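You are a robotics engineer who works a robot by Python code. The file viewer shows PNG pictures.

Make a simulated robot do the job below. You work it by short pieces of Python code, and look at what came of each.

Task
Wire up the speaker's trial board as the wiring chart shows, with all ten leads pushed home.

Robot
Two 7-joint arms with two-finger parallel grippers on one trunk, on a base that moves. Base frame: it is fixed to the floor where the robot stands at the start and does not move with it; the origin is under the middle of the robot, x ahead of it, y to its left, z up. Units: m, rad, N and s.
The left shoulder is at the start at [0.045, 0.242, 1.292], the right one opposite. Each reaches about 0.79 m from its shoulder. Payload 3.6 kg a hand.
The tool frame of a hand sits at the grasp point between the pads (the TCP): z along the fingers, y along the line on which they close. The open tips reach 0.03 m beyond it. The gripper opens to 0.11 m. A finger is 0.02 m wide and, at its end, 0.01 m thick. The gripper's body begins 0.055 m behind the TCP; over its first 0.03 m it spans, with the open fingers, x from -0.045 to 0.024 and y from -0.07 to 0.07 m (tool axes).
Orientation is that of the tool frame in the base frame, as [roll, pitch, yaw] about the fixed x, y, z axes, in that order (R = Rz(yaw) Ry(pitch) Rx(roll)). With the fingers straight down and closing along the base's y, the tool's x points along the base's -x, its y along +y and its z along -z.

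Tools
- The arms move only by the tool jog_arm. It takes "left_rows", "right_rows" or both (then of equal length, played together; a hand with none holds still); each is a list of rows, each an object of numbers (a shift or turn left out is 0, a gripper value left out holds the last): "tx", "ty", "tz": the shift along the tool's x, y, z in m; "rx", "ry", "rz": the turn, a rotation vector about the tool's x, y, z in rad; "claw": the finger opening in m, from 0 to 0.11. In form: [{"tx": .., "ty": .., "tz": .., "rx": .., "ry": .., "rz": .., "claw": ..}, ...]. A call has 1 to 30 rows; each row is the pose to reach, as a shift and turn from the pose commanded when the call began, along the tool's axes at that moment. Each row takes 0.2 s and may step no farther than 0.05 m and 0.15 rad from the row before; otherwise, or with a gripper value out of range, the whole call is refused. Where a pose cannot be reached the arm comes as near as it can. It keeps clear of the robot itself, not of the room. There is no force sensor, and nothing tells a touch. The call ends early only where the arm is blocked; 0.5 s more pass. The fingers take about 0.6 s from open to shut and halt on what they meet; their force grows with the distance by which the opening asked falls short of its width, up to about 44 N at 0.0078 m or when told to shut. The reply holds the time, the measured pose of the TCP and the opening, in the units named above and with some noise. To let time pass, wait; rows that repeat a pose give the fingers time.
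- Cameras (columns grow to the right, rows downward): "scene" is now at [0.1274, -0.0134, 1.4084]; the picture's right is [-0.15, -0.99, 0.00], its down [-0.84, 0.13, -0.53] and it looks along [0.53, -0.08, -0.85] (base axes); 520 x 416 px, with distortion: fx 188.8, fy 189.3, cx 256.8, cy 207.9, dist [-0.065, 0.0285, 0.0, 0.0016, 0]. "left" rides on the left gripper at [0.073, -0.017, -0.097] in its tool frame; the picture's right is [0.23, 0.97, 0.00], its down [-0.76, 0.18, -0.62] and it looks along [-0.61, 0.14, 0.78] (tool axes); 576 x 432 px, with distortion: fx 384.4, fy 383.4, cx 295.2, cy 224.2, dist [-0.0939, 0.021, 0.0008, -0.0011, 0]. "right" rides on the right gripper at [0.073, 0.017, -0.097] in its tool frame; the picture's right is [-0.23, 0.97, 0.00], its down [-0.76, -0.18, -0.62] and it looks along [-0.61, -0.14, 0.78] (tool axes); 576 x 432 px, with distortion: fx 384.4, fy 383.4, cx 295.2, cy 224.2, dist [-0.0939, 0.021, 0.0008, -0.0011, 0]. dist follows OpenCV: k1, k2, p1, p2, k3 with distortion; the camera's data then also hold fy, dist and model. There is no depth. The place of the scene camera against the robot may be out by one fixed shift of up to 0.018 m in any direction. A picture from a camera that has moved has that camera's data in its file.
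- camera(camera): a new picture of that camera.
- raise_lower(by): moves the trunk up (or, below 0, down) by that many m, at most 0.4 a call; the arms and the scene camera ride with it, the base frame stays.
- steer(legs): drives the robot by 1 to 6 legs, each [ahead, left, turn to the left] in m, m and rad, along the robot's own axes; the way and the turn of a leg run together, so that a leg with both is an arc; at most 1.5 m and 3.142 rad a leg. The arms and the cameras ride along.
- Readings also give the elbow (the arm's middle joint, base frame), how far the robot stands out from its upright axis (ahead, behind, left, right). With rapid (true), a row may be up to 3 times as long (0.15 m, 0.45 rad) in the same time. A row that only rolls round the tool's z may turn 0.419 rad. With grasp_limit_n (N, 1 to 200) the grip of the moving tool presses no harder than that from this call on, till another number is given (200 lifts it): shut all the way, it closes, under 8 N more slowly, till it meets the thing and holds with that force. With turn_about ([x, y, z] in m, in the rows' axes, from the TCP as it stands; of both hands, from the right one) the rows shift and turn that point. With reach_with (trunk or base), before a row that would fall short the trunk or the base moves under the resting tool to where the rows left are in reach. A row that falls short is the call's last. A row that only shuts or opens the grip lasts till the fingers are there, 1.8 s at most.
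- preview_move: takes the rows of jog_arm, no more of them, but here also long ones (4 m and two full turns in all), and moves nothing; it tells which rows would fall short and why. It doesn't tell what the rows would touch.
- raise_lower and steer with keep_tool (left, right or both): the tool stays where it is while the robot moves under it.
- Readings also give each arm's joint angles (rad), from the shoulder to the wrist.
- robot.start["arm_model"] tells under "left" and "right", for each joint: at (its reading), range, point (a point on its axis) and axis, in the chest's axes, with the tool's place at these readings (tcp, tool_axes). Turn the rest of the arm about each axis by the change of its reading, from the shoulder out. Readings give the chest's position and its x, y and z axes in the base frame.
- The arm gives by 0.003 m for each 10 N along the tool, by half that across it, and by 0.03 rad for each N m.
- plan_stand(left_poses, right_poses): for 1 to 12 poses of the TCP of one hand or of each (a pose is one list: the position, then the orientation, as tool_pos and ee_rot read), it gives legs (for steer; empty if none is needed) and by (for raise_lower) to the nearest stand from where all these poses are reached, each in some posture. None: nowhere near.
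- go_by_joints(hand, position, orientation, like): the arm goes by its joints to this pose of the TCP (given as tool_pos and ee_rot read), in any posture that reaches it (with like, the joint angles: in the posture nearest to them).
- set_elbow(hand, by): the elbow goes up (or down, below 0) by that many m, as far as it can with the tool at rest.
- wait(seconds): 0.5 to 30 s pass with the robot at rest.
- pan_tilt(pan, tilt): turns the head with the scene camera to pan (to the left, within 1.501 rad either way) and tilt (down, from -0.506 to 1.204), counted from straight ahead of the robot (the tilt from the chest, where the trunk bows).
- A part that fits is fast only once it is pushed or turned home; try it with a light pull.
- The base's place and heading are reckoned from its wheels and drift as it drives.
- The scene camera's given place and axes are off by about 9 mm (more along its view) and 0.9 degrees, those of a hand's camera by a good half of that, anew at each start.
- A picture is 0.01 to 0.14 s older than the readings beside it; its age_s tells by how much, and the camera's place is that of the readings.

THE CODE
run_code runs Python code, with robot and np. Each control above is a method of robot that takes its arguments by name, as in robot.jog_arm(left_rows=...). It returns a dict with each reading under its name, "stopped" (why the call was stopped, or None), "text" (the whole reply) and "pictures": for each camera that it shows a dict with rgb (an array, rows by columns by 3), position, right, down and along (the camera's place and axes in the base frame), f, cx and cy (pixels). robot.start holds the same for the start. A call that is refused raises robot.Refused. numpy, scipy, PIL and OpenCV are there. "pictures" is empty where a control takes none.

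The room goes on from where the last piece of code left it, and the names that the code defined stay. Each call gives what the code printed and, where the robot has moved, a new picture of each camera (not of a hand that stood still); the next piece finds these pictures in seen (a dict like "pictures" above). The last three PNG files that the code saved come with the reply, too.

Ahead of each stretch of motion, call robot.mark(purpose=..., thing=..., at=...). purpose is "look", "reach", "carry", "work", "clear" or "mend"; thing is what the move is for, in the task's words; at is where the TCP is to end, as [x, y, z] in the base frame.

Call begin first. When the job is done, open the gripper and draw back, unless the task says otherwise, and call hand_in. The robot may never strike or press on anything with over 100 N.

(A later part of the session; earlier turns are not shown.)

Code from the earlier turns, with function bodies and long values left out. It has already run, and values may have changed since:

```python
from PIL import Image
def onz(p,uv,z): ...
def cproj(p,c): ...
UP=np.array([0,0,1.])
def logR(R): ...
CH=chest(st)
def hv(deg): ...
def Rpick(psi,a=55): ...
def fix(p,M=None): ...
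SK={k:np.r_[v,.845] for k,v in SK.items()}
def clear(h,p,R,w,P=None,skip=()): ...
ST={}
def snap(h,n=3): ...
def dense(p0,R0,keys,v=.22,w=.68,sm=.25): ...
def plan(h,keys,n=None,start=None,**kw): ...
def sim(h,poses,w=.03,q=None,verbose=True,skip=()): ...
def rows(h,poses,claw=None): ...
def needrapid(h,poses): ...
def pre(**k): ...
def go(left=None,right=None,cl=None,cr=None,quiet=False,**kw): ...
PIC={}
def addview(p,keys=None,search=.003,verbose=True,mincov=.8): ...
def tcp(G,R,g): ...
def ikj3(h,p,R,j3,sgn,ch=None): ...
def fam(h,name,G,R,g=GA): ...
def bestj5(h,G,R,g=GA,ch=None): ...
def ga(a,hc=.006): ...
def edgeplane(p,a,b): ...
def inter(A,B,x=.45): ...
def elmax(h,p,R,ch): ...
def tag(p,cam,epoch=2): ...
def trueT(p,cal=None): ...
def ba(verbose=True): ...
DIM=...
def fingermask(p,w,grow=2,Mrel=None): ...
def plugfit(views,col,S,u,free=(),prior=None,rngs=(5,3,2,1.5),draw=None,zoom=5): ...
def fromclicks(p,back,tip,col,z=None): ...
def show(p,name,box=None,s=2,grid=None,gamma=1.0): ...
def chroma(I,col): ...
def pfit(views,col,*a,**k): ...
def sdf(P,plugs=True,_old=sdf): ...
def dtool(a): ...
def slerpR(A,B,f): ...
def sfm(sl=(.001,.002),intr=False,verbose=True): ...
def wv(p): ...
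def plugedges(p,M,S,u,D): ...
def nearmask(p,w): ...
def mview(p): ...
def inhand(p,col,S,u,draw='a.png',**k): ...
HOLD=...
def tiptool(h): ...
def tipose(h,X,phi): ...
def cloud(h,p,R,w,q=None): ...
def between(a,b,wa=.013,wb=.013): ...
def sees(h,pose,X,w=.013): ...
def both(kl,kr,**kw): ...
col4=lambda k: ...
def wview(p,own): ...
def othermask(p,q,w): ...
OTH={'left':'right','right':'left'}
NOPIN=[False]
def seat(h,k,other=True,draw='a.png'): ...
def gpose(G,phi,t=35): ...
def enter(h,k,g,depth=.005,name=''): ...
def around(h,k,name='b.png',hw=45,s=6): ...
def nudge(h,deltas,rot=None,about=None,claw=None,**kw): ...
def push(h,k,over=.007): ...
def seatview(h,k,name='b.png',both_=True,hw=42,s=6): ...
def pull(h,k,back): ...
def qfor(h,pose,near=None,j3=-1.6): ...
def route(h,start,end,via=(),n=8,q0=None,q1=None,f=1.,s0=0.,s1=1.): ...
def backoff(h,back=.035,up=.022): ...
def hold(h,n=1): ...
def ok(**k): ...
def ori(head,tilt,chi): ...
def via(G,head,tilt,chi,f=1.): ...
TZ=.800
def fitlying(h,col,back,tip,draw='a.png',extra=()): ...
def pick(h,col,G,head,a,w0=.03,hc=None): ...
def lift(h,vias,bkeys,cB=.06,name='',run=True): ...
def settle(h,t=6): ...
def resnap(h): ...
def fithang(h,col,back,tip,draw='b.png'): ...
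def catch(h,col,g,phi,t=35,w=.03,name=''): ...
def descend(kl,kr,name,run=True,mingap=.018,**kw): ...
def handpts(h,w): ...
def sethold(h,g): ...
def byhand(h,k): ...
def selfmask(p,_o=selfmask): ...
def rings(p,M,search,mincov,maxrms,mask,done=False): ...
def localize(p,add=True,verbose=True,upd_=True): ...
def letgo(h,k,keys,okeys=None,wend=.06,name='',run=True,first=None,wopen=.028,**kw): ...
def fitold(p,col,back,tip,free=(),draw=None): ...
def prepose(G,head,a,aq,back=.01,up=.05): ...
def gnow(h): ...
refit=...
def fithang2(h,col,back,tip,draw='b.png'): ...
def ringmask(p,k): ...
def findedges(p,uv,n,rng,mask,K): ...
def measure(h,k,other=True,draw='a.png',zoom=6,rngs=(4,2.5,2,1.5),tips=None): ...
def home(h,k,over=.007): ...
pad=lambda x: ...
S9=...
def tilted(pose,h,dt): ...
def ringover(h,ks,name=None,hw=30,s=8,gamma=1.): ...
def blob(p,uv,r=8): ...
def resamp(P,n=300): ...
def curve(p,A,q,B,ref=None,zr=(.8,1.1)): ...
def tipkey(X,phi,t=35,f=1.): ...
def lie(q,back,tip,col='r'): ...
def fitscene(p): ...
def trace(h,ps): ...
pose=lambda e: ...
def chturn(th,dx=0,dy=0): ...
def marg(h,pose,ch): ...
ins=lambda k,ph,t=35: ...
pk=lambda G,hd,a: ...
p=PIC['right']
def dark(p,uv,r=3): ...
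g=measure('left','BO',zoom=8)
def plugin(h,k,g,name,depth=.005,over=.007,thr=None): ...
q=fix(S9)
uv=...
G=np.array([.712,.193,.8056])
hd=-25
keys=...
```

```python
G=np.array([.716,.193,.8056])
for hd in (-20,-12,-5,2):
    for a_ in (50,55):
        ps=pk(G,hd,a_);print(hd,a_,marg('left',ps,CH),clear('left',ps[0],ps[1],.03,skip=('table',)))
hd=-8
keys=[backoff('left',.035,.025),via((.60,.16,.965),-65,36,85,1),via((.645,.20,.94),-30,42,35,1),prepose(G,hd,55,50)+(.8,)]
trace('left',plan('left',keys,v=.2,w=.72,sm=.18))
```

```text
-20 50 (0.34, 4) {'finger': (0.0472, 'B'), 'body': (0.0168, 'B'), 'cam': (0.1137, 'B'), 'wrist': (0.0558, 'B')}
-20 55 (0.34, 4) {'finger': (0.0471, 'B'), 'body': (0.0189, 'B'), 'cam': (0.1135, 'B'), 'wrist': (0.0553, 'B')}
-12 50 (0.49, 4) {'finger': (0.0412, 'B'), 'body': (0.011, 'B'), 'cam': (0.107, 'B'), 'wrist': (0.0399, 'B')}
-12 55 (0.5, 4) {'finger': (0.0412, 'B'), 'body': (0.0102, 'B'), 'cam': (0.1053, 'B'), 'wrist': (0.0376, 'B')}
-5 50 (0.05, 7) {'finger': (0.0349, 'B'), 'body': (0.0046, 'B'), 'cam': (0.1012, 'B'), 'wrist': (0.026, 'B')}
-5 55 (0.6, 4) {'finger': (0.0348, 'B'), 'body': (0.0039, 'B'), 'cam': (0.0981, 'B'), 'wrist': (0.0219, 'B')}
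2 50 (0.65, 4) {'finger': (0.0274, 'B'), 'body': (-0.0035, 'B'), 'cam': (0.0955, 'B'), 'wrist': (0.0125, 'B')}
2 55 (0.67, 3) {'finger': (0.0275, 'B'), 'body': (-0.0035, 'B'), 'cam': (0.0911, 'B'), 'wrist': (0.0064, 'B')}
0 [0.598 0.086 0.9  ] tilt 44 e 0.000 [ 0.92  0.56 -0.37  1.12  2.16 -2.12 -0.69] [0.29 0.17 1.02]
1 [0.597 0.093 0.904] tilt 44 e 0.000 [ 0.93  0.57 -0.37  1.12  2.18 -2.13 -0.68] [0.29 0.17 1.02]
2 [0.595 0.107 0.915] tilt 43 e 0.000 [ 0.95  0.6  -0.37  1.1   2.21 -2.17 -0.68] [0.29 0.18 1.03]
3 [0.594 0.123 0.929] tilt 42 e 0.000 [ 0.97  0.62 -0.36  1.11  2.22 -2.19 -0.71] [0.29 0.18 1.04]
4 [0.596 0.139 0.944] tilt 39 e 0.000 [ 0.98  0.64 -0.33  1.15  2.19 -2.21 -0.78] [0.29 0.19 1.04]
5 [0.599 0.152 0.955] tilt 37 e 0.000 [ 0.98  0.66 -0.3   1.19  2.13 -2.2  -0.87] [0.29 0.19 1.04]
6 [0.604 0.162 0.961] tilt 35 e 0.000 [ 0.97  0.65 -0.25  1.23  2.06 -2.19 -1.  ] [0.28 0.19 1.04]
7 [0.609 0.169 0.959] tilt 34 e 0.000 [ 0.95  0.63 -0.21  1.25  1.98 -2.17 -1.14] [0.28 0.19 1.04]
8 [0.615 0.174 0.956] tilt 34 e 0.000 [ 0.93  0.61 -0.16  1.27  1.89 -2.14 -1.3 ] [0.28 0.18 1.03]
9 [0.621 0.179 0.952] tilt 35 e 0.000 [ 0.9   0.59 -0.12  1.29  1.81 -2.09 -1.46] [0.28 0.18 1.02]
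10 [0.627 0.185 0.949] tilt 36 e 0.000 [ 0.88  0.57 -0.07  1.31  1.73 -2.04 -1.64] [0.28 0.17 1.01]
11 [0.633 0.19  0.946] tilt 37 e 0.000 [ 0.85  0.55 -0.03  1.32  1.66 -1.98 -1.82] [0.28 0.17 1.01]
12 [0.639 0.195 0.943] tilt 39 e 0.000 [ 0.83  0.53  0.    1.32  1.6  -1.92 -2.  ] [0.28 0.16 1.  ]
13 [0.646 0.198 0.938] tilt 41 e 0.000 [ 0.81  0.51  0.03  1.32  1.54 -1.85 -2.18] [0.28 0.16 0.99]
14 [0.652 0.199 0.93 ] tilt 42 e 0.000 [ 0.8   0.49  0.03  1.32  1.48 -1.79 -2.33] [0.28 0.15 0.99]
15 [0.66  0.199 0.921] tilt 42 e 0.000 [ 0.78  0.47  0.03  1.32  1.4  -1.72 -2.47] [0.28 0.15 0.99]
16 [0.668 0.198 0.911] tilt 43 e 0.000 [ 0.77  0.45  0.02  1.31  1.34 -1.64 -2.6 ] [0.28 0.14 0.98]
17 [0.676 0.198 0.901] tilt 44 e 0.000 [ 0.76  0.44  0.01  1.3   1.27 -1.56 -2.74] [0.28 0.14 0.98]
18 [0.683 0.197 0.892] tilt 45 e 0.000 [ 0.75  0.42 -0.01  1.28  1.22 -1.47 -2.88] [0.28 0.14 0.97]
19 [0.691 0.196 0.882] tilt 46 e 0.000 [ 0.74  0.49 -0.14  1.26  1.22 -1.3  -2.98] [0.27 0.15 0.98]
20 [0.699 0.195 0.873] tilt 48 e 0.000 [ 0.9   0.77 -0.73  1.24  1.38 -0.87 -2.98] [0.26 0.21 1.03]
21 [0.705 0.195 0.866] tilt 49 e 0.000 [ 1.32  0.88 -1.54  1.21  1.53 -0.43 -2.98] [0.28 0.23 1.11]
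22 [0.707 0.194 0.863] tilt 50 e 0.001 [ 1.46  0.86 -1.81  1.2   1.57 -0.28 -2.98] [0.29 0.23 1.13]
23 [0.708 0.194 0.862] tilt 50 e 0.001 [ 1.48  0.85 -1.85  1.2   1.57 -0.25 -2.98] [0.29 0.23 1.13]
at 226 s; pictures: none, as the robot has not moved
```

```python
def family(h,ps,j3s=np.arange(-2.4,.5,.3),sg=(-1,)):
    for s_ in sg:
      for j3 in j3s:
        s=ikj3(h,ps[0],ps[1],j3,s_)
        if s is None: print('%.1f none'%j3);continue
        q=s[0];q[4]=(q[4]+1.)%(2*np.pi)-1.;q[6]=(q[6]+np.pi)%(2*np.pi)-np.pi;print(q.round(2),s[1][3].round(2),clear(h,ps[0],ps[1],.03,s[1],skip=('table',))['arm'])
for hd in (-20,-14):
    print(hd);family('left',pk(G,hd,55),sg=(-1,1))
print('pre');family('left',prepose(G,-16,55,50))
```

```text
-20
[ 1.52  0.6  -2.4   0.79  4.05 -0.53  1.23] [0.34 0.18 1.12] (0.0687, 'B')
[ 1.42  0.66 -2.1   0.79  3.59 -0.46  1.43] [0.33 0.19 1.1 ] (0.0687, 'B')
[ 1.31  0.7  -1.8   0.79  3.13 -0.45  1.68] [0.31 0.19 1.08] (0.0687, 'B')
[ 1.2   0.71 -1.5   0.79  2.71 -0.49  1.92] [0.3  0.19 1.07] (0.0687, 'B')
[ 1.08  0.69 -1.2   0.79  2.36 -0.57  2.1 ] [0.3  0.19 1.05] (0.0687, 'B')
[ 0.98  0.64 -0.9   0.79  2.07 -0.67  2.22] [0.29 0.18 1.03] (0.0687, 'B')
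[ 0.9   0.57 -0.6   0.79  1.83 -0.8   2.29] [0.29 0.16 1.01] (0.0687, 'B')
[ 0.84  0.47 -0.3   0.79  1.61 -0.93  2.32] [0.29 0.14 0.99] (0.0657, 'B')
[ 0.82  0.35 -0.    0.79  1.4  -1.07  2.31] [0.3  0.12 0.98] (0.0597, 'F')
[ 0.84  0.24  0.3   0.79  1.19 -1.21  2.26] [0.31 0.1  0.98] (0.0531, 'F')
[ 1.51  0.6  -2.4   0.79  0.64  0.53 -2.18] [0.34 0.18 1.12] (0.0688, 'B')
[ 1.42  0.66 -2.1   0.78  0.22  0.46 -1.95] [0.33 0.19 1.1 ] (0.0688, 'B')
[ 1.31  0.7  -1.8   0.79 -0.24  0.45 -1.69] [0.31 0.19 1.08] (0.0688, 'B')
[ 1.2   0.7  -1.5   0.79 -0.68  0.49 -1.47] [0.3  0.19 1.07] (0.0687, 'B')
[ 1.08  0.69 -1.2   0.79  5.21  0.57 -1.33] [0.3  0.19 1.05] (0.0687, 'B')
[ 0.98  0.64 -0.9   0.79  4.87  0.67 -1.27] [0.29 0.18 1.03] (0.0687, 'B')
[ 0.9   0.57 -0.6   0.79  4.56  0.8  -1.27] [0.29 0.16 1.01] (0.0687, 'B')
[ 0.84  0.47 -0.3   0.79  4.26  0.93 -1.32] [0.29 0.14 0.99] (0.0657, 'B')
[ 0.82  0.35 -0.    0.79  3.96  1.07 -1.42] [0.3  0.12 0.98] (0.0598, 'F')
[ 0.84  0.24  0.3   0.79  3.67  1.21 -1.55] [0.31 0.1  0.98] (0.0532, 'F')
-14
[ 1.55  0.63 -2.4   0.91  4.26 -0.37  0.98] [0.34 0.19 1.13] (0.0532, 'B')
[ 1.44  0.7  -2.1   0.91  3.71 -0.27  1.27] [0.32 0.2  1.11] (0.0533, 'B')
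[ 1.32  0.74 -1.8   0.91  3.01 -0.25  1.75] [0.31 0.2  1.09] (0.0533, 'B')
[ 1.19  0.74 -1.5   0.91  2.44 -0.31  2.16] [0.29 0.2  1.07] (0.0533, 'B')
[ 1.05  0.72 -1.2   0.91  2.07 -0.41  2.38] [0.28 0.2  1.04] (0.0533, 'B')
[ 0.94  0.67 -0.9   0.91  1.82 -0.54  2.48] [0.28 0.18 1.02] (0.0533, 'B')
[ 0.84  0.59 -0.6   0.91  1.62 -0.68  2.52] [0.28 0.17 1.  ] (0.0533, 'B')
[ 0.78  0.47 -0.3   0.91  1.44 -0.84  2.51] [0.28 0.14 0.98] (0.0533, 'B')
[ 0.76  0.34 -0.    0.91  1.27 -0.99  2.46] [0.29 0.11 0.97] (0.0478, 'F')
[ 0.78  0.2   0.3   0.91  1.09 -1.14  2.39] [0.3  0.08 0.96] (0.041, 'F')
[ 1.55  0.63 -2.4   0.91  0.94  0.37 -2.35] [0.34 0.19 1.13] (0.0533, 'B')
[ 1.44  0.7  -2.1   0.91  0.43  0.27 -2.01] [0.32 0.2  1.11] (0.0533, 'B')
[ 1.32  0.74 -1.8   0.91 -0.25  0.25 -1.52] [0.31 0.2  1.09] (0.0533, 'B')
[ 1.19  0.74 -1.5   0.91 -0.86  0.31 -1.14] [0.29 0.2  1.07] (0.0533, 'B')
[ 1.06  0.72 -1.2   0.91  5.    0.41 -0.97] [0.28 0.2  1.04] (0.0533, 'B')
[ 0.94  0.67 -0.9   0.91  4.69  0.54 -0.94] [0.28 0.18 1.02] (0.0533, 'B')
[ 0.84  0.59 -0.6   0.91  4.41  0.68 -0.98] [0.28 0.17 1.  ] (0.0533, 'B')
[ 0.78  0.47 -0.3   0.91  4.14  0.84 -1.07] [0.28 0.14 0.98] (0.0533, 'B')
[ 0.76  0.34 -0.    0.91  3.88  0.99 -1.21] [0.29 0.11 0.97] (0.0478, 'F')
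[ 0.78  0.2   0.3   0.91  3.61  1.14 -1.38] [0.3  0.08 0.96] (0.0411, 'F')
pre
[ 1.73  0.72 -2.4   1.09  3.57 -0.26  1.55] [0.32 0.21 1.17] (0.0886, 'sill')
[ 1.6   0.8  -2.1   1.09  2.8  -0.27  2.13] [0.31 0.22 1.15] (0.0826, 'sill')
[ 1.45  0.84 -1.8   1.09  2.3  -0.35  2.51] [0.29 0.23 1.12] (0.0808, 'sill')
[ 1.29  0.85 -1.5   1.09  2.01 -0.47  2.69] [0.28 0.22 1.1 ] (0.0878, 'sill')
[ 1.14  0.83 -1.2   1.09  1.82 -0.6   2.77] [0.27 0.22 1.07] (0.0963, 'B')
[ 1.    0.77 -0.9   1.09  1.66 -0.74  2.81] [0.27 0.21 1.05] (0.0963, 'B')
[ 0.88  0.68 -0.6   1.09  1.52 -0.9   2.82] [0.27 0.19 1.02] (0.0963, 'B')
[ 0.8   0.54 -0.3   1.09  1.38 -1.08  2.79] [0.27 0.16 0.99] (0.0954, 'B')
[ 0.78  0.38 -0.    1.09  1.22 -1.26  2.73] [0.29 0.12 0.97] (0.0763, 'F')
[ 0.8   0.21  0.3   1.09  1.04 -1.42  2.64] [0.31 0.08 0.97] (0.0657, 'F')
at 226 s; pictures: none, as the robot has not moved
```

```python
hd=-18
keys=[backoff('left',.035,.025),via((.60,.15,.965),-66,38,135,1),via((.62,.175,.975),-45,36,200,1),via((.655,.195,.94),-28,42,270,1),prepose(G+[0,-.004,0],hd,55,50)+(.9,)]
ps=plan('left',keys,v=.2,w=1.1,sm=.18);trace('left',ps)
letgo('left','BO',keys,name='red lead (fuse box A to receiver)',wopen=.026,wend=.03,run=False,v=.2,w=1.1)
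print(sees('left',keys[-1],[G,G+.02*hv(-15),G+.029*hv(-15)],.03))
```

```text
0 [0.598 0.086 0.9  ] tilt 44 e 0.000 [ 0.92  0.56 -0.37  1.12  2.16 -2.12 -0.69] [0.29 0.17 1.02]
1 [0.597 0.093 0.904] tilt 44 e 0.000 [ 0.93  0.57 -0.37  1.12  2.18 -2.13 -0.68] [0.29 0.17 1.02]
2 [0.595 0.107 0.915] tilt 43 e 0.000 [ 0.95  0.6  -0.37  1.1   2.22 -2.16 -0.66] [0.29 0.18 1.03]
3 [0.594 0.122 0.929] tilt 43 e 0.000 [ 0.97  0.64 -0.38  1.12  2.24 -2.15 -0.57] [0.29 0.19 1.04]
4 [0.596 0.134 0.944] tilt 41 e 0.000 [ 0.98  0.68 -0.4   1.16  2.22 -2.11 -0.39] [0.28 0.2  1.04]
5 [0.599 0.144 0.957] tilt 40 e 0.000 [ 0.99  0.73 -0.42  1.21  2.19 -2.05 -0.2 ] [0.27 0.21 1.05]
6 [0.603 0.152 0.965] tilt 39 e 0.000 [ 1.    0.76 -0.44  1.25  2.16 -1.98  0.  ] [0.27 0.21 1.06]
7 [0.607 0.158 0.968] tilt 38 e 0.000 [ 1.    0.79 -0.46  1.27  2.13 -1.91  0.19] [0.26 0.22 1.06]
8 [0.611 0.163 0.97 ] tilt 38 e 0.000 [ 1.    0.81 -0.48  1.3   2.09 -1.85  0.38] [0.26 0.22 1.06]
9 [0.615 0.168 0.972] tilt 38 e 0.000 [ 1.01  0.83 -0.5   1.32  2.05 -1.79  0.59] [0.26 0.23 1.07]
10 [0.619 0.172 0.973] tilt 37 e 0.000 [ 1.01  0.84 -0.53  1.33  2.01 -1.73  0.78] [0.25 0.23 1.07]
11 [0.624 0.177 0.97 ] tilt 38 e 0.000 [ 1.01  0.85 -0.54  1.33  1.98 -1.67  0.97] [0.25 0.23 1.07]
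12 [0.63  0.18  0.965] tilt 39 e 0.000 [ 1.    0.86 -0.55  1.33  1.95 -1.6   1.14] [0.25 0.23 1.07]
13 [0.637 0.184 0.959] tilt 40 e 0.000 [ 0.98  0.86 -0.55  1.32  1.91 -1.52  1.31] [0.25 0.23 1.06]
14 [0.643 0.188 0.952] tilt 41 e 0.000 [ 0.97  0.86 -0.56  1.32  1.87 -1.45  1.49] [0.25 0.23 1.06]
15 [0.65  0.191 0.945] tilt 42 e 0.000 [ 0.96  0.86 -0.57  1.32  1.82 -1.38  1.68] [0.25 0.23 1.06]
16 [0.657 0.194 0.937] tilt 43 e 0.000 [ 0.95  0.84 -0.58  1.3   1.78 -1.32  1.86] [0.25 0.22 1.06]
17 [0.665 0.194 0.926] tilt 44 e 0.000 [ 0.93  0.82 -0.59  1.28  1.75 -1.26  2.01] [0.25 0.22 1.05]
18 [0.673 0.193 0.914] tilt 46 e 0.000 [ 0.92  0.8  -0.59  1.24  1.72 -1.19  2.15] [0.25 0.22 1.04]
19 [0.682 0.193 0.902] tilt 47 e 0.000 [ 0.91  0.77 -0.59  1.2   1.69 -1.12  2.28] [0.26 0.21 1.04]
20 [0.69  0.192 0.889] tilt 48 e 0.000 [ 0.9   0.74 -0.59  1.16  1.66 -1.06  2.43] [0.26 0.2  1.03]
21 [0.698 0.192 0.877] tilt 49 e 0.000 [ 0.89  0.71 -0.59  1.13  1.62 -1.    2.58] [0.26 0.2  1.03]
22 [0.705 0.192 0.867] tilt 50 e 0.000 [ 0.89  0.68 -0.6   1.09  1.59 -0.95  2.7 ] [0.27 0.19 1.02]
23 [0.708 0.192 0.863] tilt 50 e 0.000 [ 0.89  0.67 -0.6   1.08  1.57 -0.93  2.75] [0.27 0.19 1.02]
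24 [0.708 0.191 0.862] tilt 50 e 0.000 [ 0.89  0.67 -0.6   1.07  1.57 -0.92  2.76] [0.27 0.19 1.02]
left n 26 err 0.0002 dq 0.21 margin 0.24 q [ 0.89  0.67 -0.6   1.07  1.57 -0.92  2.76] el [0.27 0.19 1.02] {'finger': (0.006, 'B', 0), 'body': (0.028, 'B', 25), 'cam': (0.102, 'B', 0), 'wrist': (0.0404, 'sill', 8), 'arm': (0.0344, 'sill', 8)}
hands min gap (0.115, 0) max grip distance 0.325
preview: left hand would fall short: row 20, 21, 22, 23, 24, 25, 26 (row 20: the arm is stretched; short by 0.011 m and 4.119 rad; another posture of the arm reaches the last pose; with reach_with the robot looks for a place from which the rows are in reach)
[([294, 194], 'hid'), ([298, 159], 'hid'), ([300, 144], 'hid')]
at 226 s; pictures: scene
```

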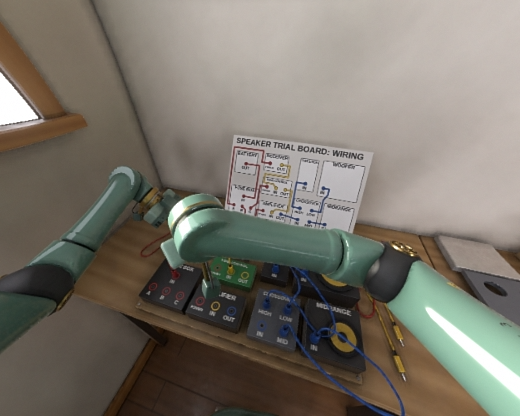

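```python
def rows(h,poses,claw=None):
    p0,R0=ST[h]['p'],ST[h]['R'];out=[];last=np.zeros(3)
    for i,(p,R) in enumerate(poses):
        t=R0.T@(p-p0);rv=logR(R0.T@R);a=np.linalg.norm(rv)
        if a>1e-6:
            alt=rv*(1-2*np.pi/a)
            if np.linalg.norm(alt-last)<np.linalg.norm(rv-last): rv=alt
        last=rv;d=dict(zip(['tx','ty','tz','rx','ry','rz'],[round(float(x),5) for x in np.r_[t,rv]]))
        c=claw[i] if np.ndim(claw) else claw
        if c is not None: d['claw']=round(float(c),4)
        out.append(d)
    return out
keys[-1]=prepose(G+[0.001,.004,0],hd,55,50)+(.9,)
print(sees('left',keys[-1],[G,G+.02*hv(-15),G+.029*hv(-15)],.034))
letgo('left','BO',keys,name='red lead (fuse box A to receiver)',wopen=.026,wend=.034,run=False,v=.2,w=1.1)
```

```text
[([309, 194], 'hid'), ([313, 160], 'hid'), ([315, 145], 'ok')]
left n 26 err 0.0002 dq 0.21 margin 0.28 q [ 0.9   0.67 -0.59  1.03  1.59 -0.93  2.73] el [0.27 0.19 1.02] {'finger': (0.006, 'B', 0), 'body': (0.0352, 'B', 25), 'cam': (0.102, 'B', 0), 'wrist': (0.0404, 'sill', 8), 'arm': (0.0344, 'sill', 8)}
hands min gap (0.115, 0) max grip distance 0.331
at 226 s; pictures: scene
```

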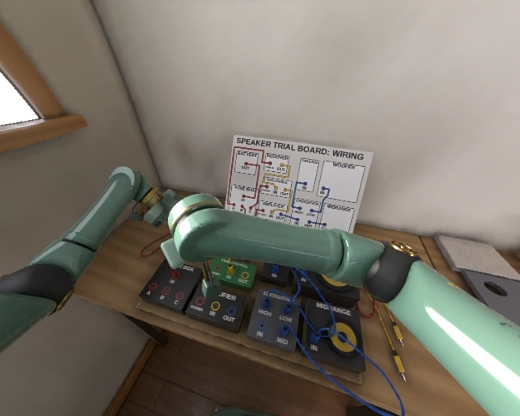

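```python
keys[-1]=prepose(G+[0.002,.006,0],hd,55,50)+(.9,)
letgo('left','BO',keys,name='red lead (fuse box A to receiver)',wopen=.026,wend=.038,run=True,v=.2,w=1.1)
g=refit('left','r',dict(S=G+.0195*hv(-15),u=hv(-15)))
```

```text
left n 26 err 0.0002 dq 0.21 margin 0.29 q [ 0.91  0.66 -0.59  1.02  1.6  -0.93  2.71] el [0.28 0.19 1.02] {'finger': (0.006, 'B', 0), 'body': (0.0371, 'B', 25), 'cam': (0.102, 'B', 0), 'wrist': (0.0404, 'sill', 8), 'arm': (0.0344, 'sill', 8)}
hands min gap (0.115, 0) max grip distance 0.333
left t 232.1 p [0.6922 0.2086 0.8771] err mm [-2.2  1.9  0.7] rot mrad [-2.3 -4.6 -3.1] w 0.0382 q [ 0.89  0.65 -0.55  1.02  1.59 -0.95  2.7 ] el [0.27 0.18 1.02] rd [-0.6 -2.5  0.1]
["left joints allow a turn about the tool's z of: [5.585, -0.175]"]
left loc [] [0. 0. 0. 0. 0. 0.] px []
S [0.7295 0.1878 0.808 ] G [0.7105 0.1924 0.808 ] head 346.4 [(51, 0.41)]
at 232 s; pictures: scene, left, a.png
```

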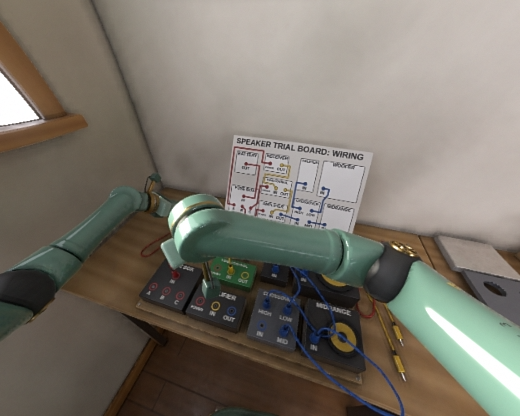

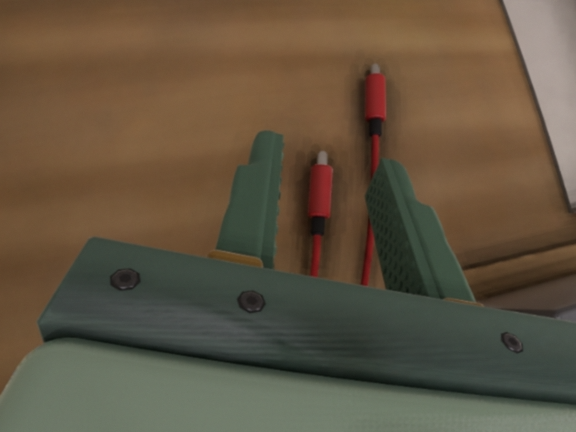

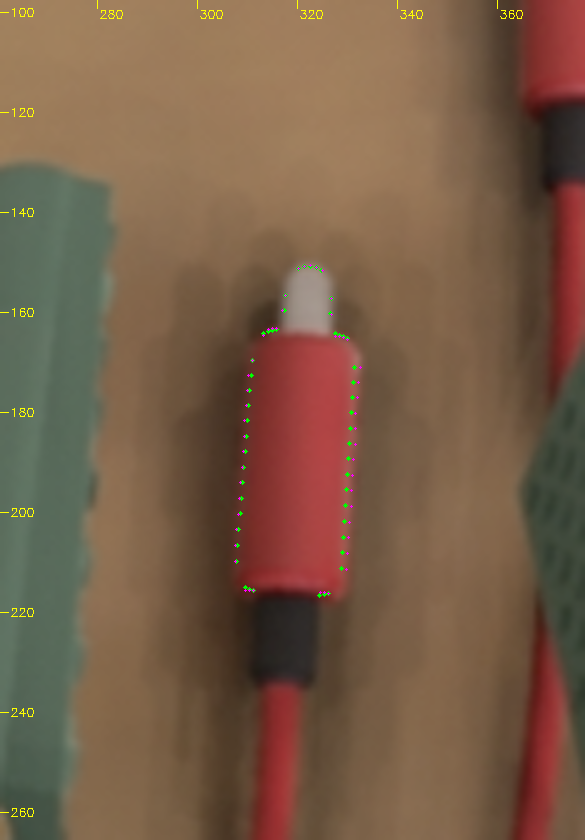

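```python
def refit(h,col,g,draw='a.png',sz=.0002):
    p=PIC[h];z=TZ+DIM[col]['rb'];g=pfit([wv(p)],col,g['S'],g['u'],prior=lambda S,u:[u[2]/.01,(S[2]-z)/sz],draw=draw,rngs=(8,5,3,2,1.5))
    g['head']=np.degrees(np.arctan2(g['u'][1],g['u'][0]))%360;g['G']=g['S']-.020*g['u'];print('S',g['S'],'G',g['G'],'head %.1f'%g['head'],g['res']);return g
DIM['r'].update(rb=.00565,Lb=.0269)
g=refit('left','r',g,draw=None);q=fix(PIC['left'],PIC['left']['M']);n_=np.cross(g['u'],UP)
for uv in [(376,150),(375,172),(371,235),(366,280)]:
    X=onz(q,uv,TZ+.002);print(X,((X-g['G'])@g['u']*1e3).round(1),((X-g['G'])@n_*1e3).round(1))
for hd in (-14,-18,-22): ps=pk(g['G'],hd,55);print(hd,clear('left',ps[0],ps[1],.024,skip=('table',)),marg('left',ps,CH))
```

```text
S [0.7302 0.1871 0.8058] G [0.7108 0.1918 0.8057] head 346.3 [(51, 0.39)]
[0.7389 0.1511 0.802 ] 36.9 32.9
[0.7256 0.1545 0.802 ] 23.2 32.8
[0.6895 0.1641 0.802 ] -14.2 32.0
[0.6654 0.1716 0.802 ] -39.4 30.3
-14 {'finger': (0.0434, 'B'), 'body': (0.011, 'B'), 'cam': (0.1067, 'B'), 'wrist': (0.0412, 'B')} (0.49, 4)
-18 {'finger': (0.046, 'B'), 'body': (0.0155, 'B'), 'cam': (0.1107, 'B'), 'wrist': (0.0501, 'B')} (0.41, 4)
-22 {'finger': (0.0483, 'B'), 'body': (0.0203, 'B'), 'cam': (0.1147, 'B'), 'wrist': (0.0587, 'B')} (0.32, 4)
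at 232 s; pictures: none, as the robot has not moved
```

```python
G=g['G'].copy();G[2]=.8056
robot.mark(purpose='reach',thing='red lead (fuse box A to receiver)',at=tcp(G,Rpick(-19,55),ga(55,.005)).tolist())
gi=pick('left','r',G,-19,55,.028)
```

```text
left n 6 err 0.0002 dq 0.13 margin 0.32 q [ 0.84  0.54 -0.47  0.84  1.69 -0.83  2.36] el [0.28 0.16 1.  ] {'finger': (0.0447, 'B', 4), 'body': (0.0169, 'B', 4), 'cam': (0.1124, 'B', 5), 'wrist': (0.0527, 'B', 5), 'arm': (0.0659, 'B', 5)}
left t 234.0 p [0.6955 0.196  0.8264] err mm [ 0.9 -1.3  0.3] rot mrad [-3.7  1.6  5.4] w 0.0104 q [ 0.83  0.55 -0.47  0.86  1.68 -0.83  2.39] el [0.28 0.16 1.  ] rd [-0.1 -0.1  0.6]
["left joints allow a turn about the tool's z of: [5.411, -0.524]"]
{'S': array([0.0052, 0.0002, 0.0384]), 'u': array([ 0.6174, -0.0012,  0.7866]), 'D': {}, 'sd': array([0.33, 0.19, 0.7 ]), 'res': [(30, 0.4)], 'tip': array([0.0109, 0.0002, 0.0457]), 'ang': 38.1}
planned [0.0041 0.     0.0417]
at 234 s; pictures: scene, left, a.png
```

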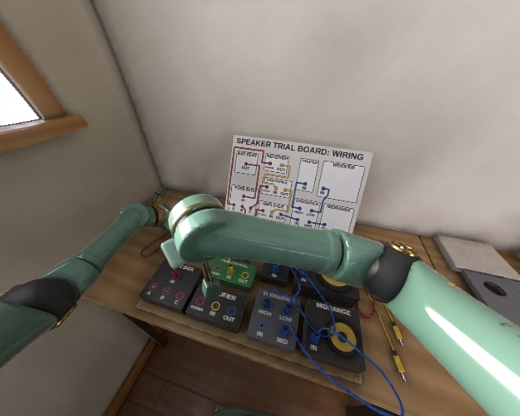

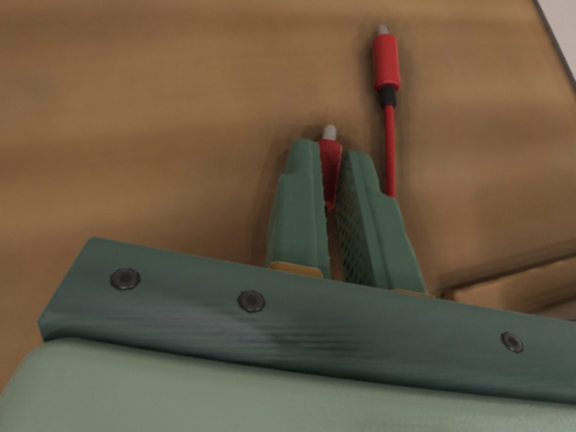

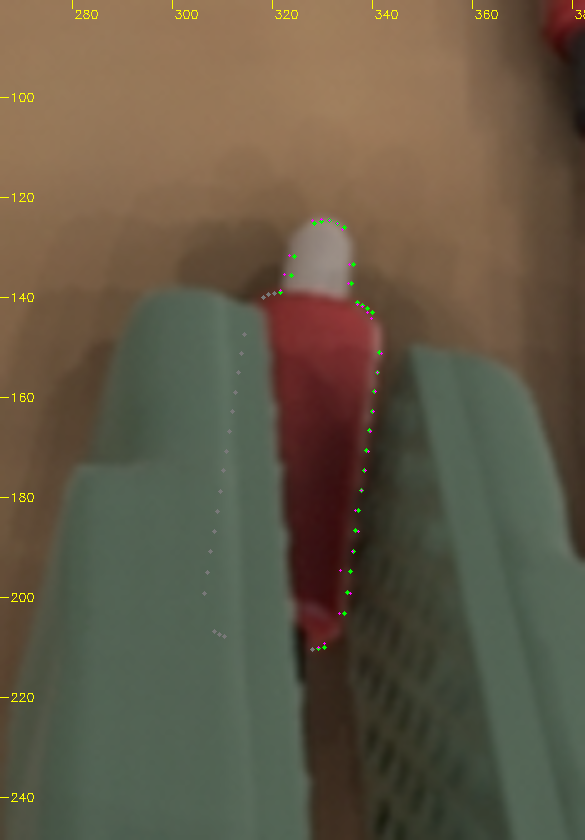

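```python
HOLD['left'].update(S=np.array([.0043,0,.0402]),u=dtool(53));print(HOLD['left'])
def lift(h,vias,bkeys,cB=.06,name='',run=True,w=.72,v=.23,lead=None):
    p0,R0=ST[h]['p'],ST[h]['R'];o=OTH[h]
    a=plan(h,[(p0+[0,0,.025],R0,.6)]+vias,w=w,v=v);n=len(a)
    if n>30: a=plan(h,[(p0+[0,0,.025],R0,.6)]+vias,n=30,w=w,v=v);n=30
    b=plan(o,bkeys,v=.18)
    if len(b)>=n: b=plan(o,bkeys,n=n)
    else:
        k0=n-len(b) if lead is None else min(lead,n-len(b));b=hold(o,k0)+b;b+=[b[-1]]*(n-len(b))
    sim(h,a,w=.013,skip=('table',));sim(o,b,w=cB);k={h:a,o:b};between(k['left'],k['right'])
    if ok(**k) and run:
        robot.mark(purpose='carry',thing=name,at=a[-1][0].tolist())
        go(**k,**{'cl' if o=='left' else 'cr':np.linspace(ST[o]['w'],cB,n)})
    return a
vias=[via((.69,.195,.93),-20,50,320,1),via((.66,.19,1.08),-22,46,255),via((.63,.17,1.25),-22,46,195),via((.59,.11,1.395),-20,46,166),gpose((.50,-.075,1.425),-18,42)+(.8,)]
bk=[gpose((.485,-.07,1.015),64),gpose(np.array([.54,-.10,1.03])-.10*hv(78),78)]
a=lift('left',vias,bk,name='red lead (fuse box A to receiver)',run=False,w=.95,lead=6);trace('left',a)
```

```text
{'col': 'r', 'S': array([0.0043, 0.    , 0.0402]), 'u': array([0.6018, 0.    , 0.7986])}
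left n 29 err 0.0002 dq 0.12 margin 0.27 q [ 2.33  0.54 -0.97  1.59  2.59 -2.35  1.58] el [0.31 0.15 1.37] {'finger': (0.0505, 'B', 2), 'body': (0.0154, 'B', 0), 'cam': (0.1122, 'B', 0), 'wrist': (0.0515, 'B', 0), 'arm': (0.0535, 'sill', 8)}
right n 29 err 0.0002 dq 0.12 margin 0.31 q [ 1.29  0.53 -1.07  2.17  1.72 -1.7   0.84] el [ 0.5  -0.58  1.09] {'finger': (0.0881, 'plugTI', 0), 'body': (0.1426, 'plugTI', 0), 'cam': (0.1597, 'plugCH', 7), 'wrist': (0.1883, 'plugTI', 0), 'arm': (0.1271, 'plugMI', 0)}
hands min gap (0.144, 0) max grip distance 0.465
0 [0.713 0.19  0.815] tilt 55 e 0.000 [ 0.84  0.54 -0.47  0.85  1.68 -0.83  2.38] [0.28 0.16 1.  ]
1 [0.712 0.19  0.821] tilt 55 e 0.000 [ 0.83  0.56 -0.48  0.88  1.67 -0.83  2.41] [0.28 0.16 1.  ]
2 [0.71  0.191 0.838] tilt 54 e 0.000 [ 0.83  0.6  -0.5   0.96  1.65 -0.86  2.47] [0.27 0.17 1.  ]
3 [0.704 0.192 0.867] tilt 53 e 0.000 [ 0.84  0.66 -0.52  1.08  1.62 -0.92  2.53] [0.26 0.18 1.01]
4 [0.697 0.193 0.903] tilt 52 e 0.000 [ 0.87  0.73 -0.54  1.19  1.61 -1.    2.54] [0.26 0.2  1.03]
5 [0.689 0.194 0.936] tilt 50 e 0.000 [ 0.91  0.78 -0.55  1.27  1.63 -1.09  2.5 ] [0.25 0.21 1.04]
6 [0.683 0.193 0.965] tilt 49 e 0.000 [ 0.95  0.82 -0.56  1.33  1.65 -1.17  2.4 ] [0.25 0.22 1.06]
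7 [0.678 0.193 0.991] tilt 49 e 0.000 [ 0.99  0.85 -0.56  1.38  1.69 -1.25  2.28] [0.25 0.23 1.07]
8 [0.673 0.192 1.017] tilt 48 e 0.000 [ 1.03  0.87 -0.56  1.41  1.72 -1.32  2.16] [0.25 0.23 1.08]
9 [0.668 0.191 1.041] tilt 47 e 0.000 [ 1.08  0.89 -0.56  1.43  1.75 -1.4   2.04] [0.25 0.24 1.09]
10 [0.663 0.19  1.067] tilt 47 e 0.000 [ 1.13  0.9  -0.56  1.45  1.79 -1.47  1.92] [0.25 0.24 1.1 ]
11 [0.657 0.188 1.095] tilt 46 e 0.000 [ 1.19  0.9  -0.56  1.47  1.83 -1.56  1.8 ] [0.26 0.24 1.11]
12 [0.652 0.185 1.124] tilt 46 e 0.000 [ 1.25  0.9  -0.56  1.48  1.86 -1.63  1.68] [0.26 0.24 1.12]
13 [0.647 0.181 1.154] tilt 46 e 0.000 [ 1.32  0.9  -0.56  1.48  1.91 -1.72  1.56] [0.27 0.24 1.14]
14 [0.641 0.178 1.185] tilt 46 e 0.000 [ 1.4   0.89 -0.56  1.47  1.96 -1.81  1.43] [0.27 0.24 1.15]
15 [0.635 0.173 1.217] tilt 46 e 0.000 [ 1.48  0.87 -0.56  1.46  2.   -1.9   1.32] [0.28 0.24 1.17]
16 [0.629 0.166 1.249] tilt 46 e 0.000 [ 1.57  0.84 -0.57  1.44  2.06 -2.    1.23] [0.29 0.23 1.19]
17 [0.62  0.154 1.286] tilt 46 e 0.000 [ 1.67  0.81 -0.59  1.42  2.12 -2.1   1.17] [0.3  0.23 1.21]
18 [0.609 0.138 1.325] tilt 46 e 0.000 [ 1.79  0.77 -0.62  1.39  2.18 -2.2   1.13] [0.3  0.22 1.23]
19 [0.598 0.12  1.359] tilt 46 e 0.000 [ 1.9   0.74 -0.66  1.37  2.25 -2.28  1.12] [0.31 0.21 1.26]
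20 [0.584 0.096 1.384] tilt 46 e 0.000 [ 1.98  0.7  -0.7   1.37  2.32 -2.34  1.14] [0.31 0.2  1.28]
21 [0.57  0.068 1.399] tilt 45 e 0.000 [ 2.05  0.68 -0.75  1.41  2.38 -2.37  1.21] [0.31 0.2  1.3 ]
22 [0.554 0.036 1.407] tilt 44 e 0.000 [ 2.11  0.67 -0.8   1.47  2.44 -2.37  1.3 ] [0.31 0.19 1.31]
23 [0.539 0.005 1.412] tilt 44 e 0.000 [ 2.17  0.64 -0.85  1.53  2.49 -2.37  1.39] [0.31 0.18 1.32]
24 [ 0.524 -0.026  1.417] tilt 43 e 0.000 [ 2.23  0.61 -0.9   1.56  2.53 -2.36  1.47] [0.31 0.17 1.34]
25 [ 0.511 -0.052  1.421] tilt 42 e 0.000 [ 2.28  0.58 -0.94  1.58  2.56 -2.36  1.53] [0.31 0.16 1.35]
26 [ 0.504 -0.068  1.424] tilt 42 e 0.000 [ 2.31  0.55 -0.96  1.59  2.58 -2.35  1.56] [0.31 0.16 1.36]
27 [ 0.501 -0.074  1.425] tilt 42 e 0.000 [ 2.32  0.54 -0.97  1.59  2.59 -2.35  1.58] [0.31 0.15 1.37]
28 [ 0.5   -0.075  1.425] tilt 42 e 0.000 [ 2.33  0.54 -0.97  1.59  2.59 -2.35  1.58] [0.31 0.15 1.37]
at 234 s; pictures: scene
```

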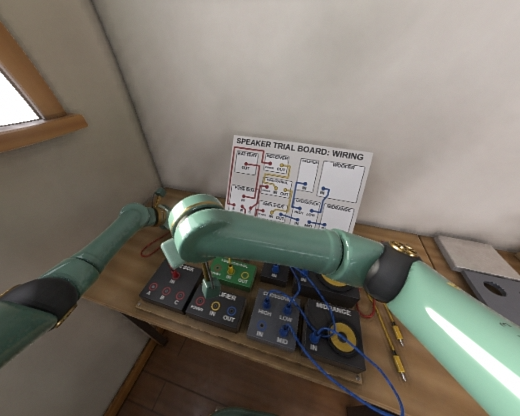

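```python
vias=[via((.69,.195,.93),-20,50,320,1),via((.66,.195,1.08),-22,46,255),via((.63,.19,1.25),-22,46,195),via((.58,.15,1.425),-20,46,166),gpose((.50,-.075,1.435),-18,42)+(.85,)]
bk=[gpose((.485,-.07,1.02),64),gpose(np.array([.54,-.10,1.04])-.10*hv(78),78)]
a=lift('left',vias,bk,name='red lead (fuse box A to receiver)',run=True,w=.95,lead=6)
settle('right',5)
```

```text
left n 30 err 0.0002 dq 0.13 margin 0.26 q [ 2.35  0.53 -0.97  1.55  2.6  -2.37  1.57] el [0.3  0.15 1.37] {'finger': (0.0505, 'B', 2), 'body': (0.0154, 'B', 0), 'cam': (0.1122, 'B', 0), 'wrist': (0.0515, 'B', 0), 'arm': (0.0506, 'sill', 8)}
right n 30 err 0.0001 dq 0.12 margin 0.31 q [ 1.31  0.53 -1.05  2.16  1.76 -1.72  0.85] el [ 0.5  -0.58  1.1 ] {'finger': (0.0881, 'plugTI', 0), 'body': (0.1426, 'plugTI', 0), 'cam': (0.16, 'plugCH', 0), 'wrist': (0.1883, 'plugTI', 0), 'arm': (0.1271, 'plugMI', 0)}
hands min gap (0.144, 0) max grip distance 0.500
left t 240.5 p [ 0.4842 -0.072   1.4485] err mm [-1.8 -1.5 -2.9] rot mrad [ 5.3 -2.9 -5.8] w 0.0104 q [ 2.37  0.53 -0.99  1.56  2.61 -2.35  1.56] el [0.3  0.15 1.38] rd [-1.2 -1.3  1.3]
right t 240.5 p [ 0.5222 -0.2107  1.0575] err mm [ 5.6 -0.5 -0.6] rot mrad [-3.6 -3.4 -2.8] w 0.0595 q [ 1.32  0.53 -1.06  2.16  1.76 -1.72  0.85] el [ 0.51 -0.58  1.09] rd [-3.9  0.7 -1.3]
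["left joints allow a turn about the tool's z of: [4.887, -1.92]", "right joints allow a turn about the tool's z of: [2.094, -4.014]"]
right loc ['FA', 'FB', 'FC', 'FIN', 'AP', 'TP', 'TI', 'RP', 'RO'] [-1.3 -0.2 -0.6 -1.3 -0.2  0.4] px [0.08 0.05 0.03 0.63 0.2  0.27 0.44 0.06 0.07]
at 247 s; pictures: scene, right, left, b.png
```

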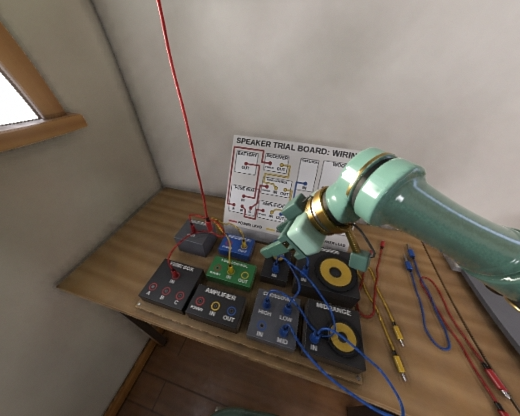

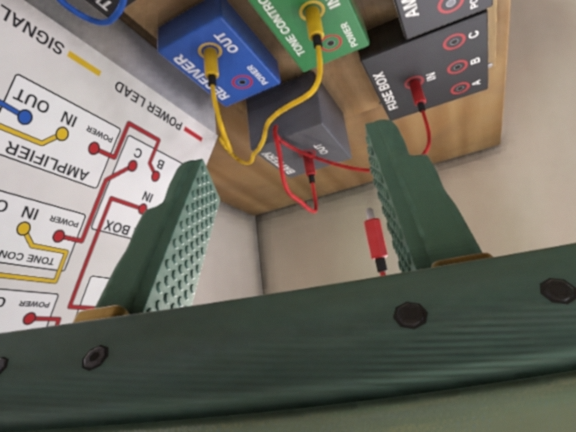

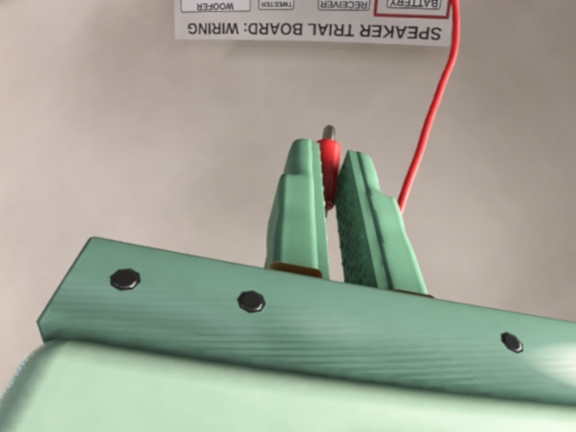

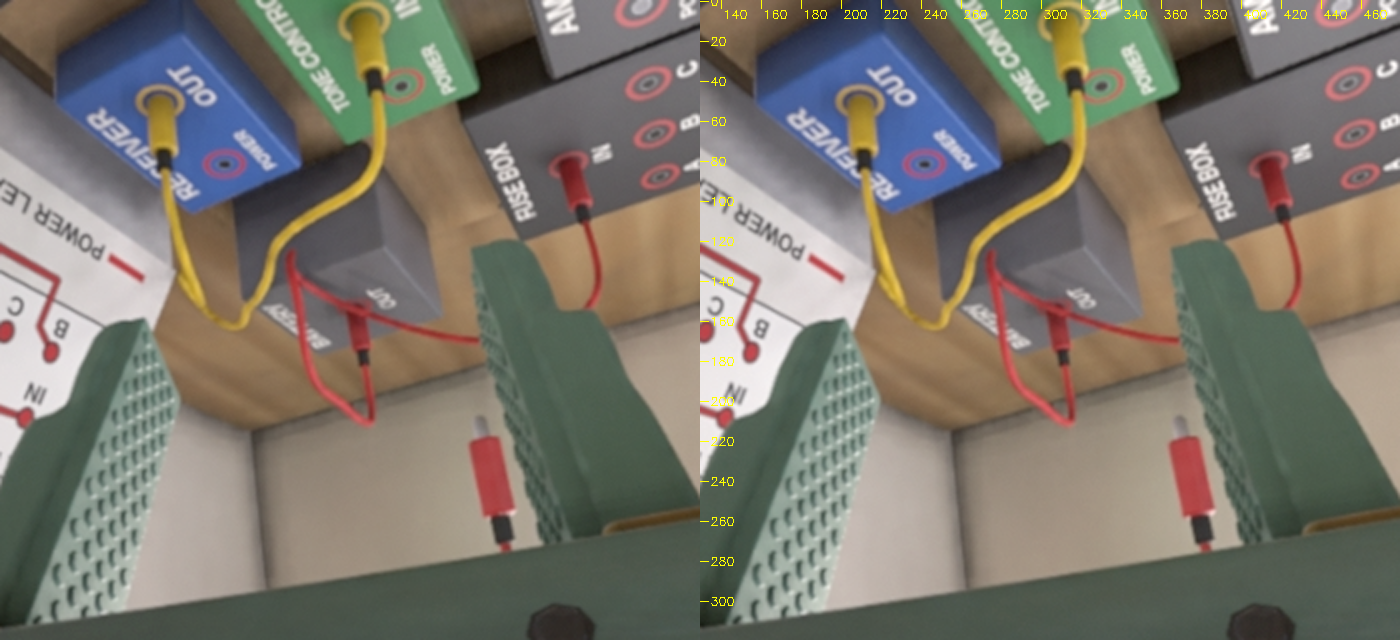

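```python
g=fithang2('right','r',(379.5,257),(369,207.5))
Sx=snap('scene',6);fitscene(Sx);show(Sx,'a.png',(140,195,270,305),8,10,.75)
show(PIC['right'],'c.png',(180,0,460,230),4,20,.75)
```

```text
hang S [ 0.5207 -0.0471  1.0182] u [ 0.004  -0.0995 -0.995 ] [(37, 0.07)] [0.29 1.46 0.41]
scene 9 [ 1.   1.3 -1.1 -0.5  0.7  0.4]
slide -0.004999999999999987 1.07
hang S [ 0.5199 -0.0513  1.0195] u [-0.0007 -0.0884 -0.9961] [(35, 0.13), (45, 0.45)] [0.15 0.43 0.14]
scene 9 [ 0.9  1.4 -1.1 -0.5  0.9  0.6]
at 247 s; pictures: b.png, a.png, c.png
```

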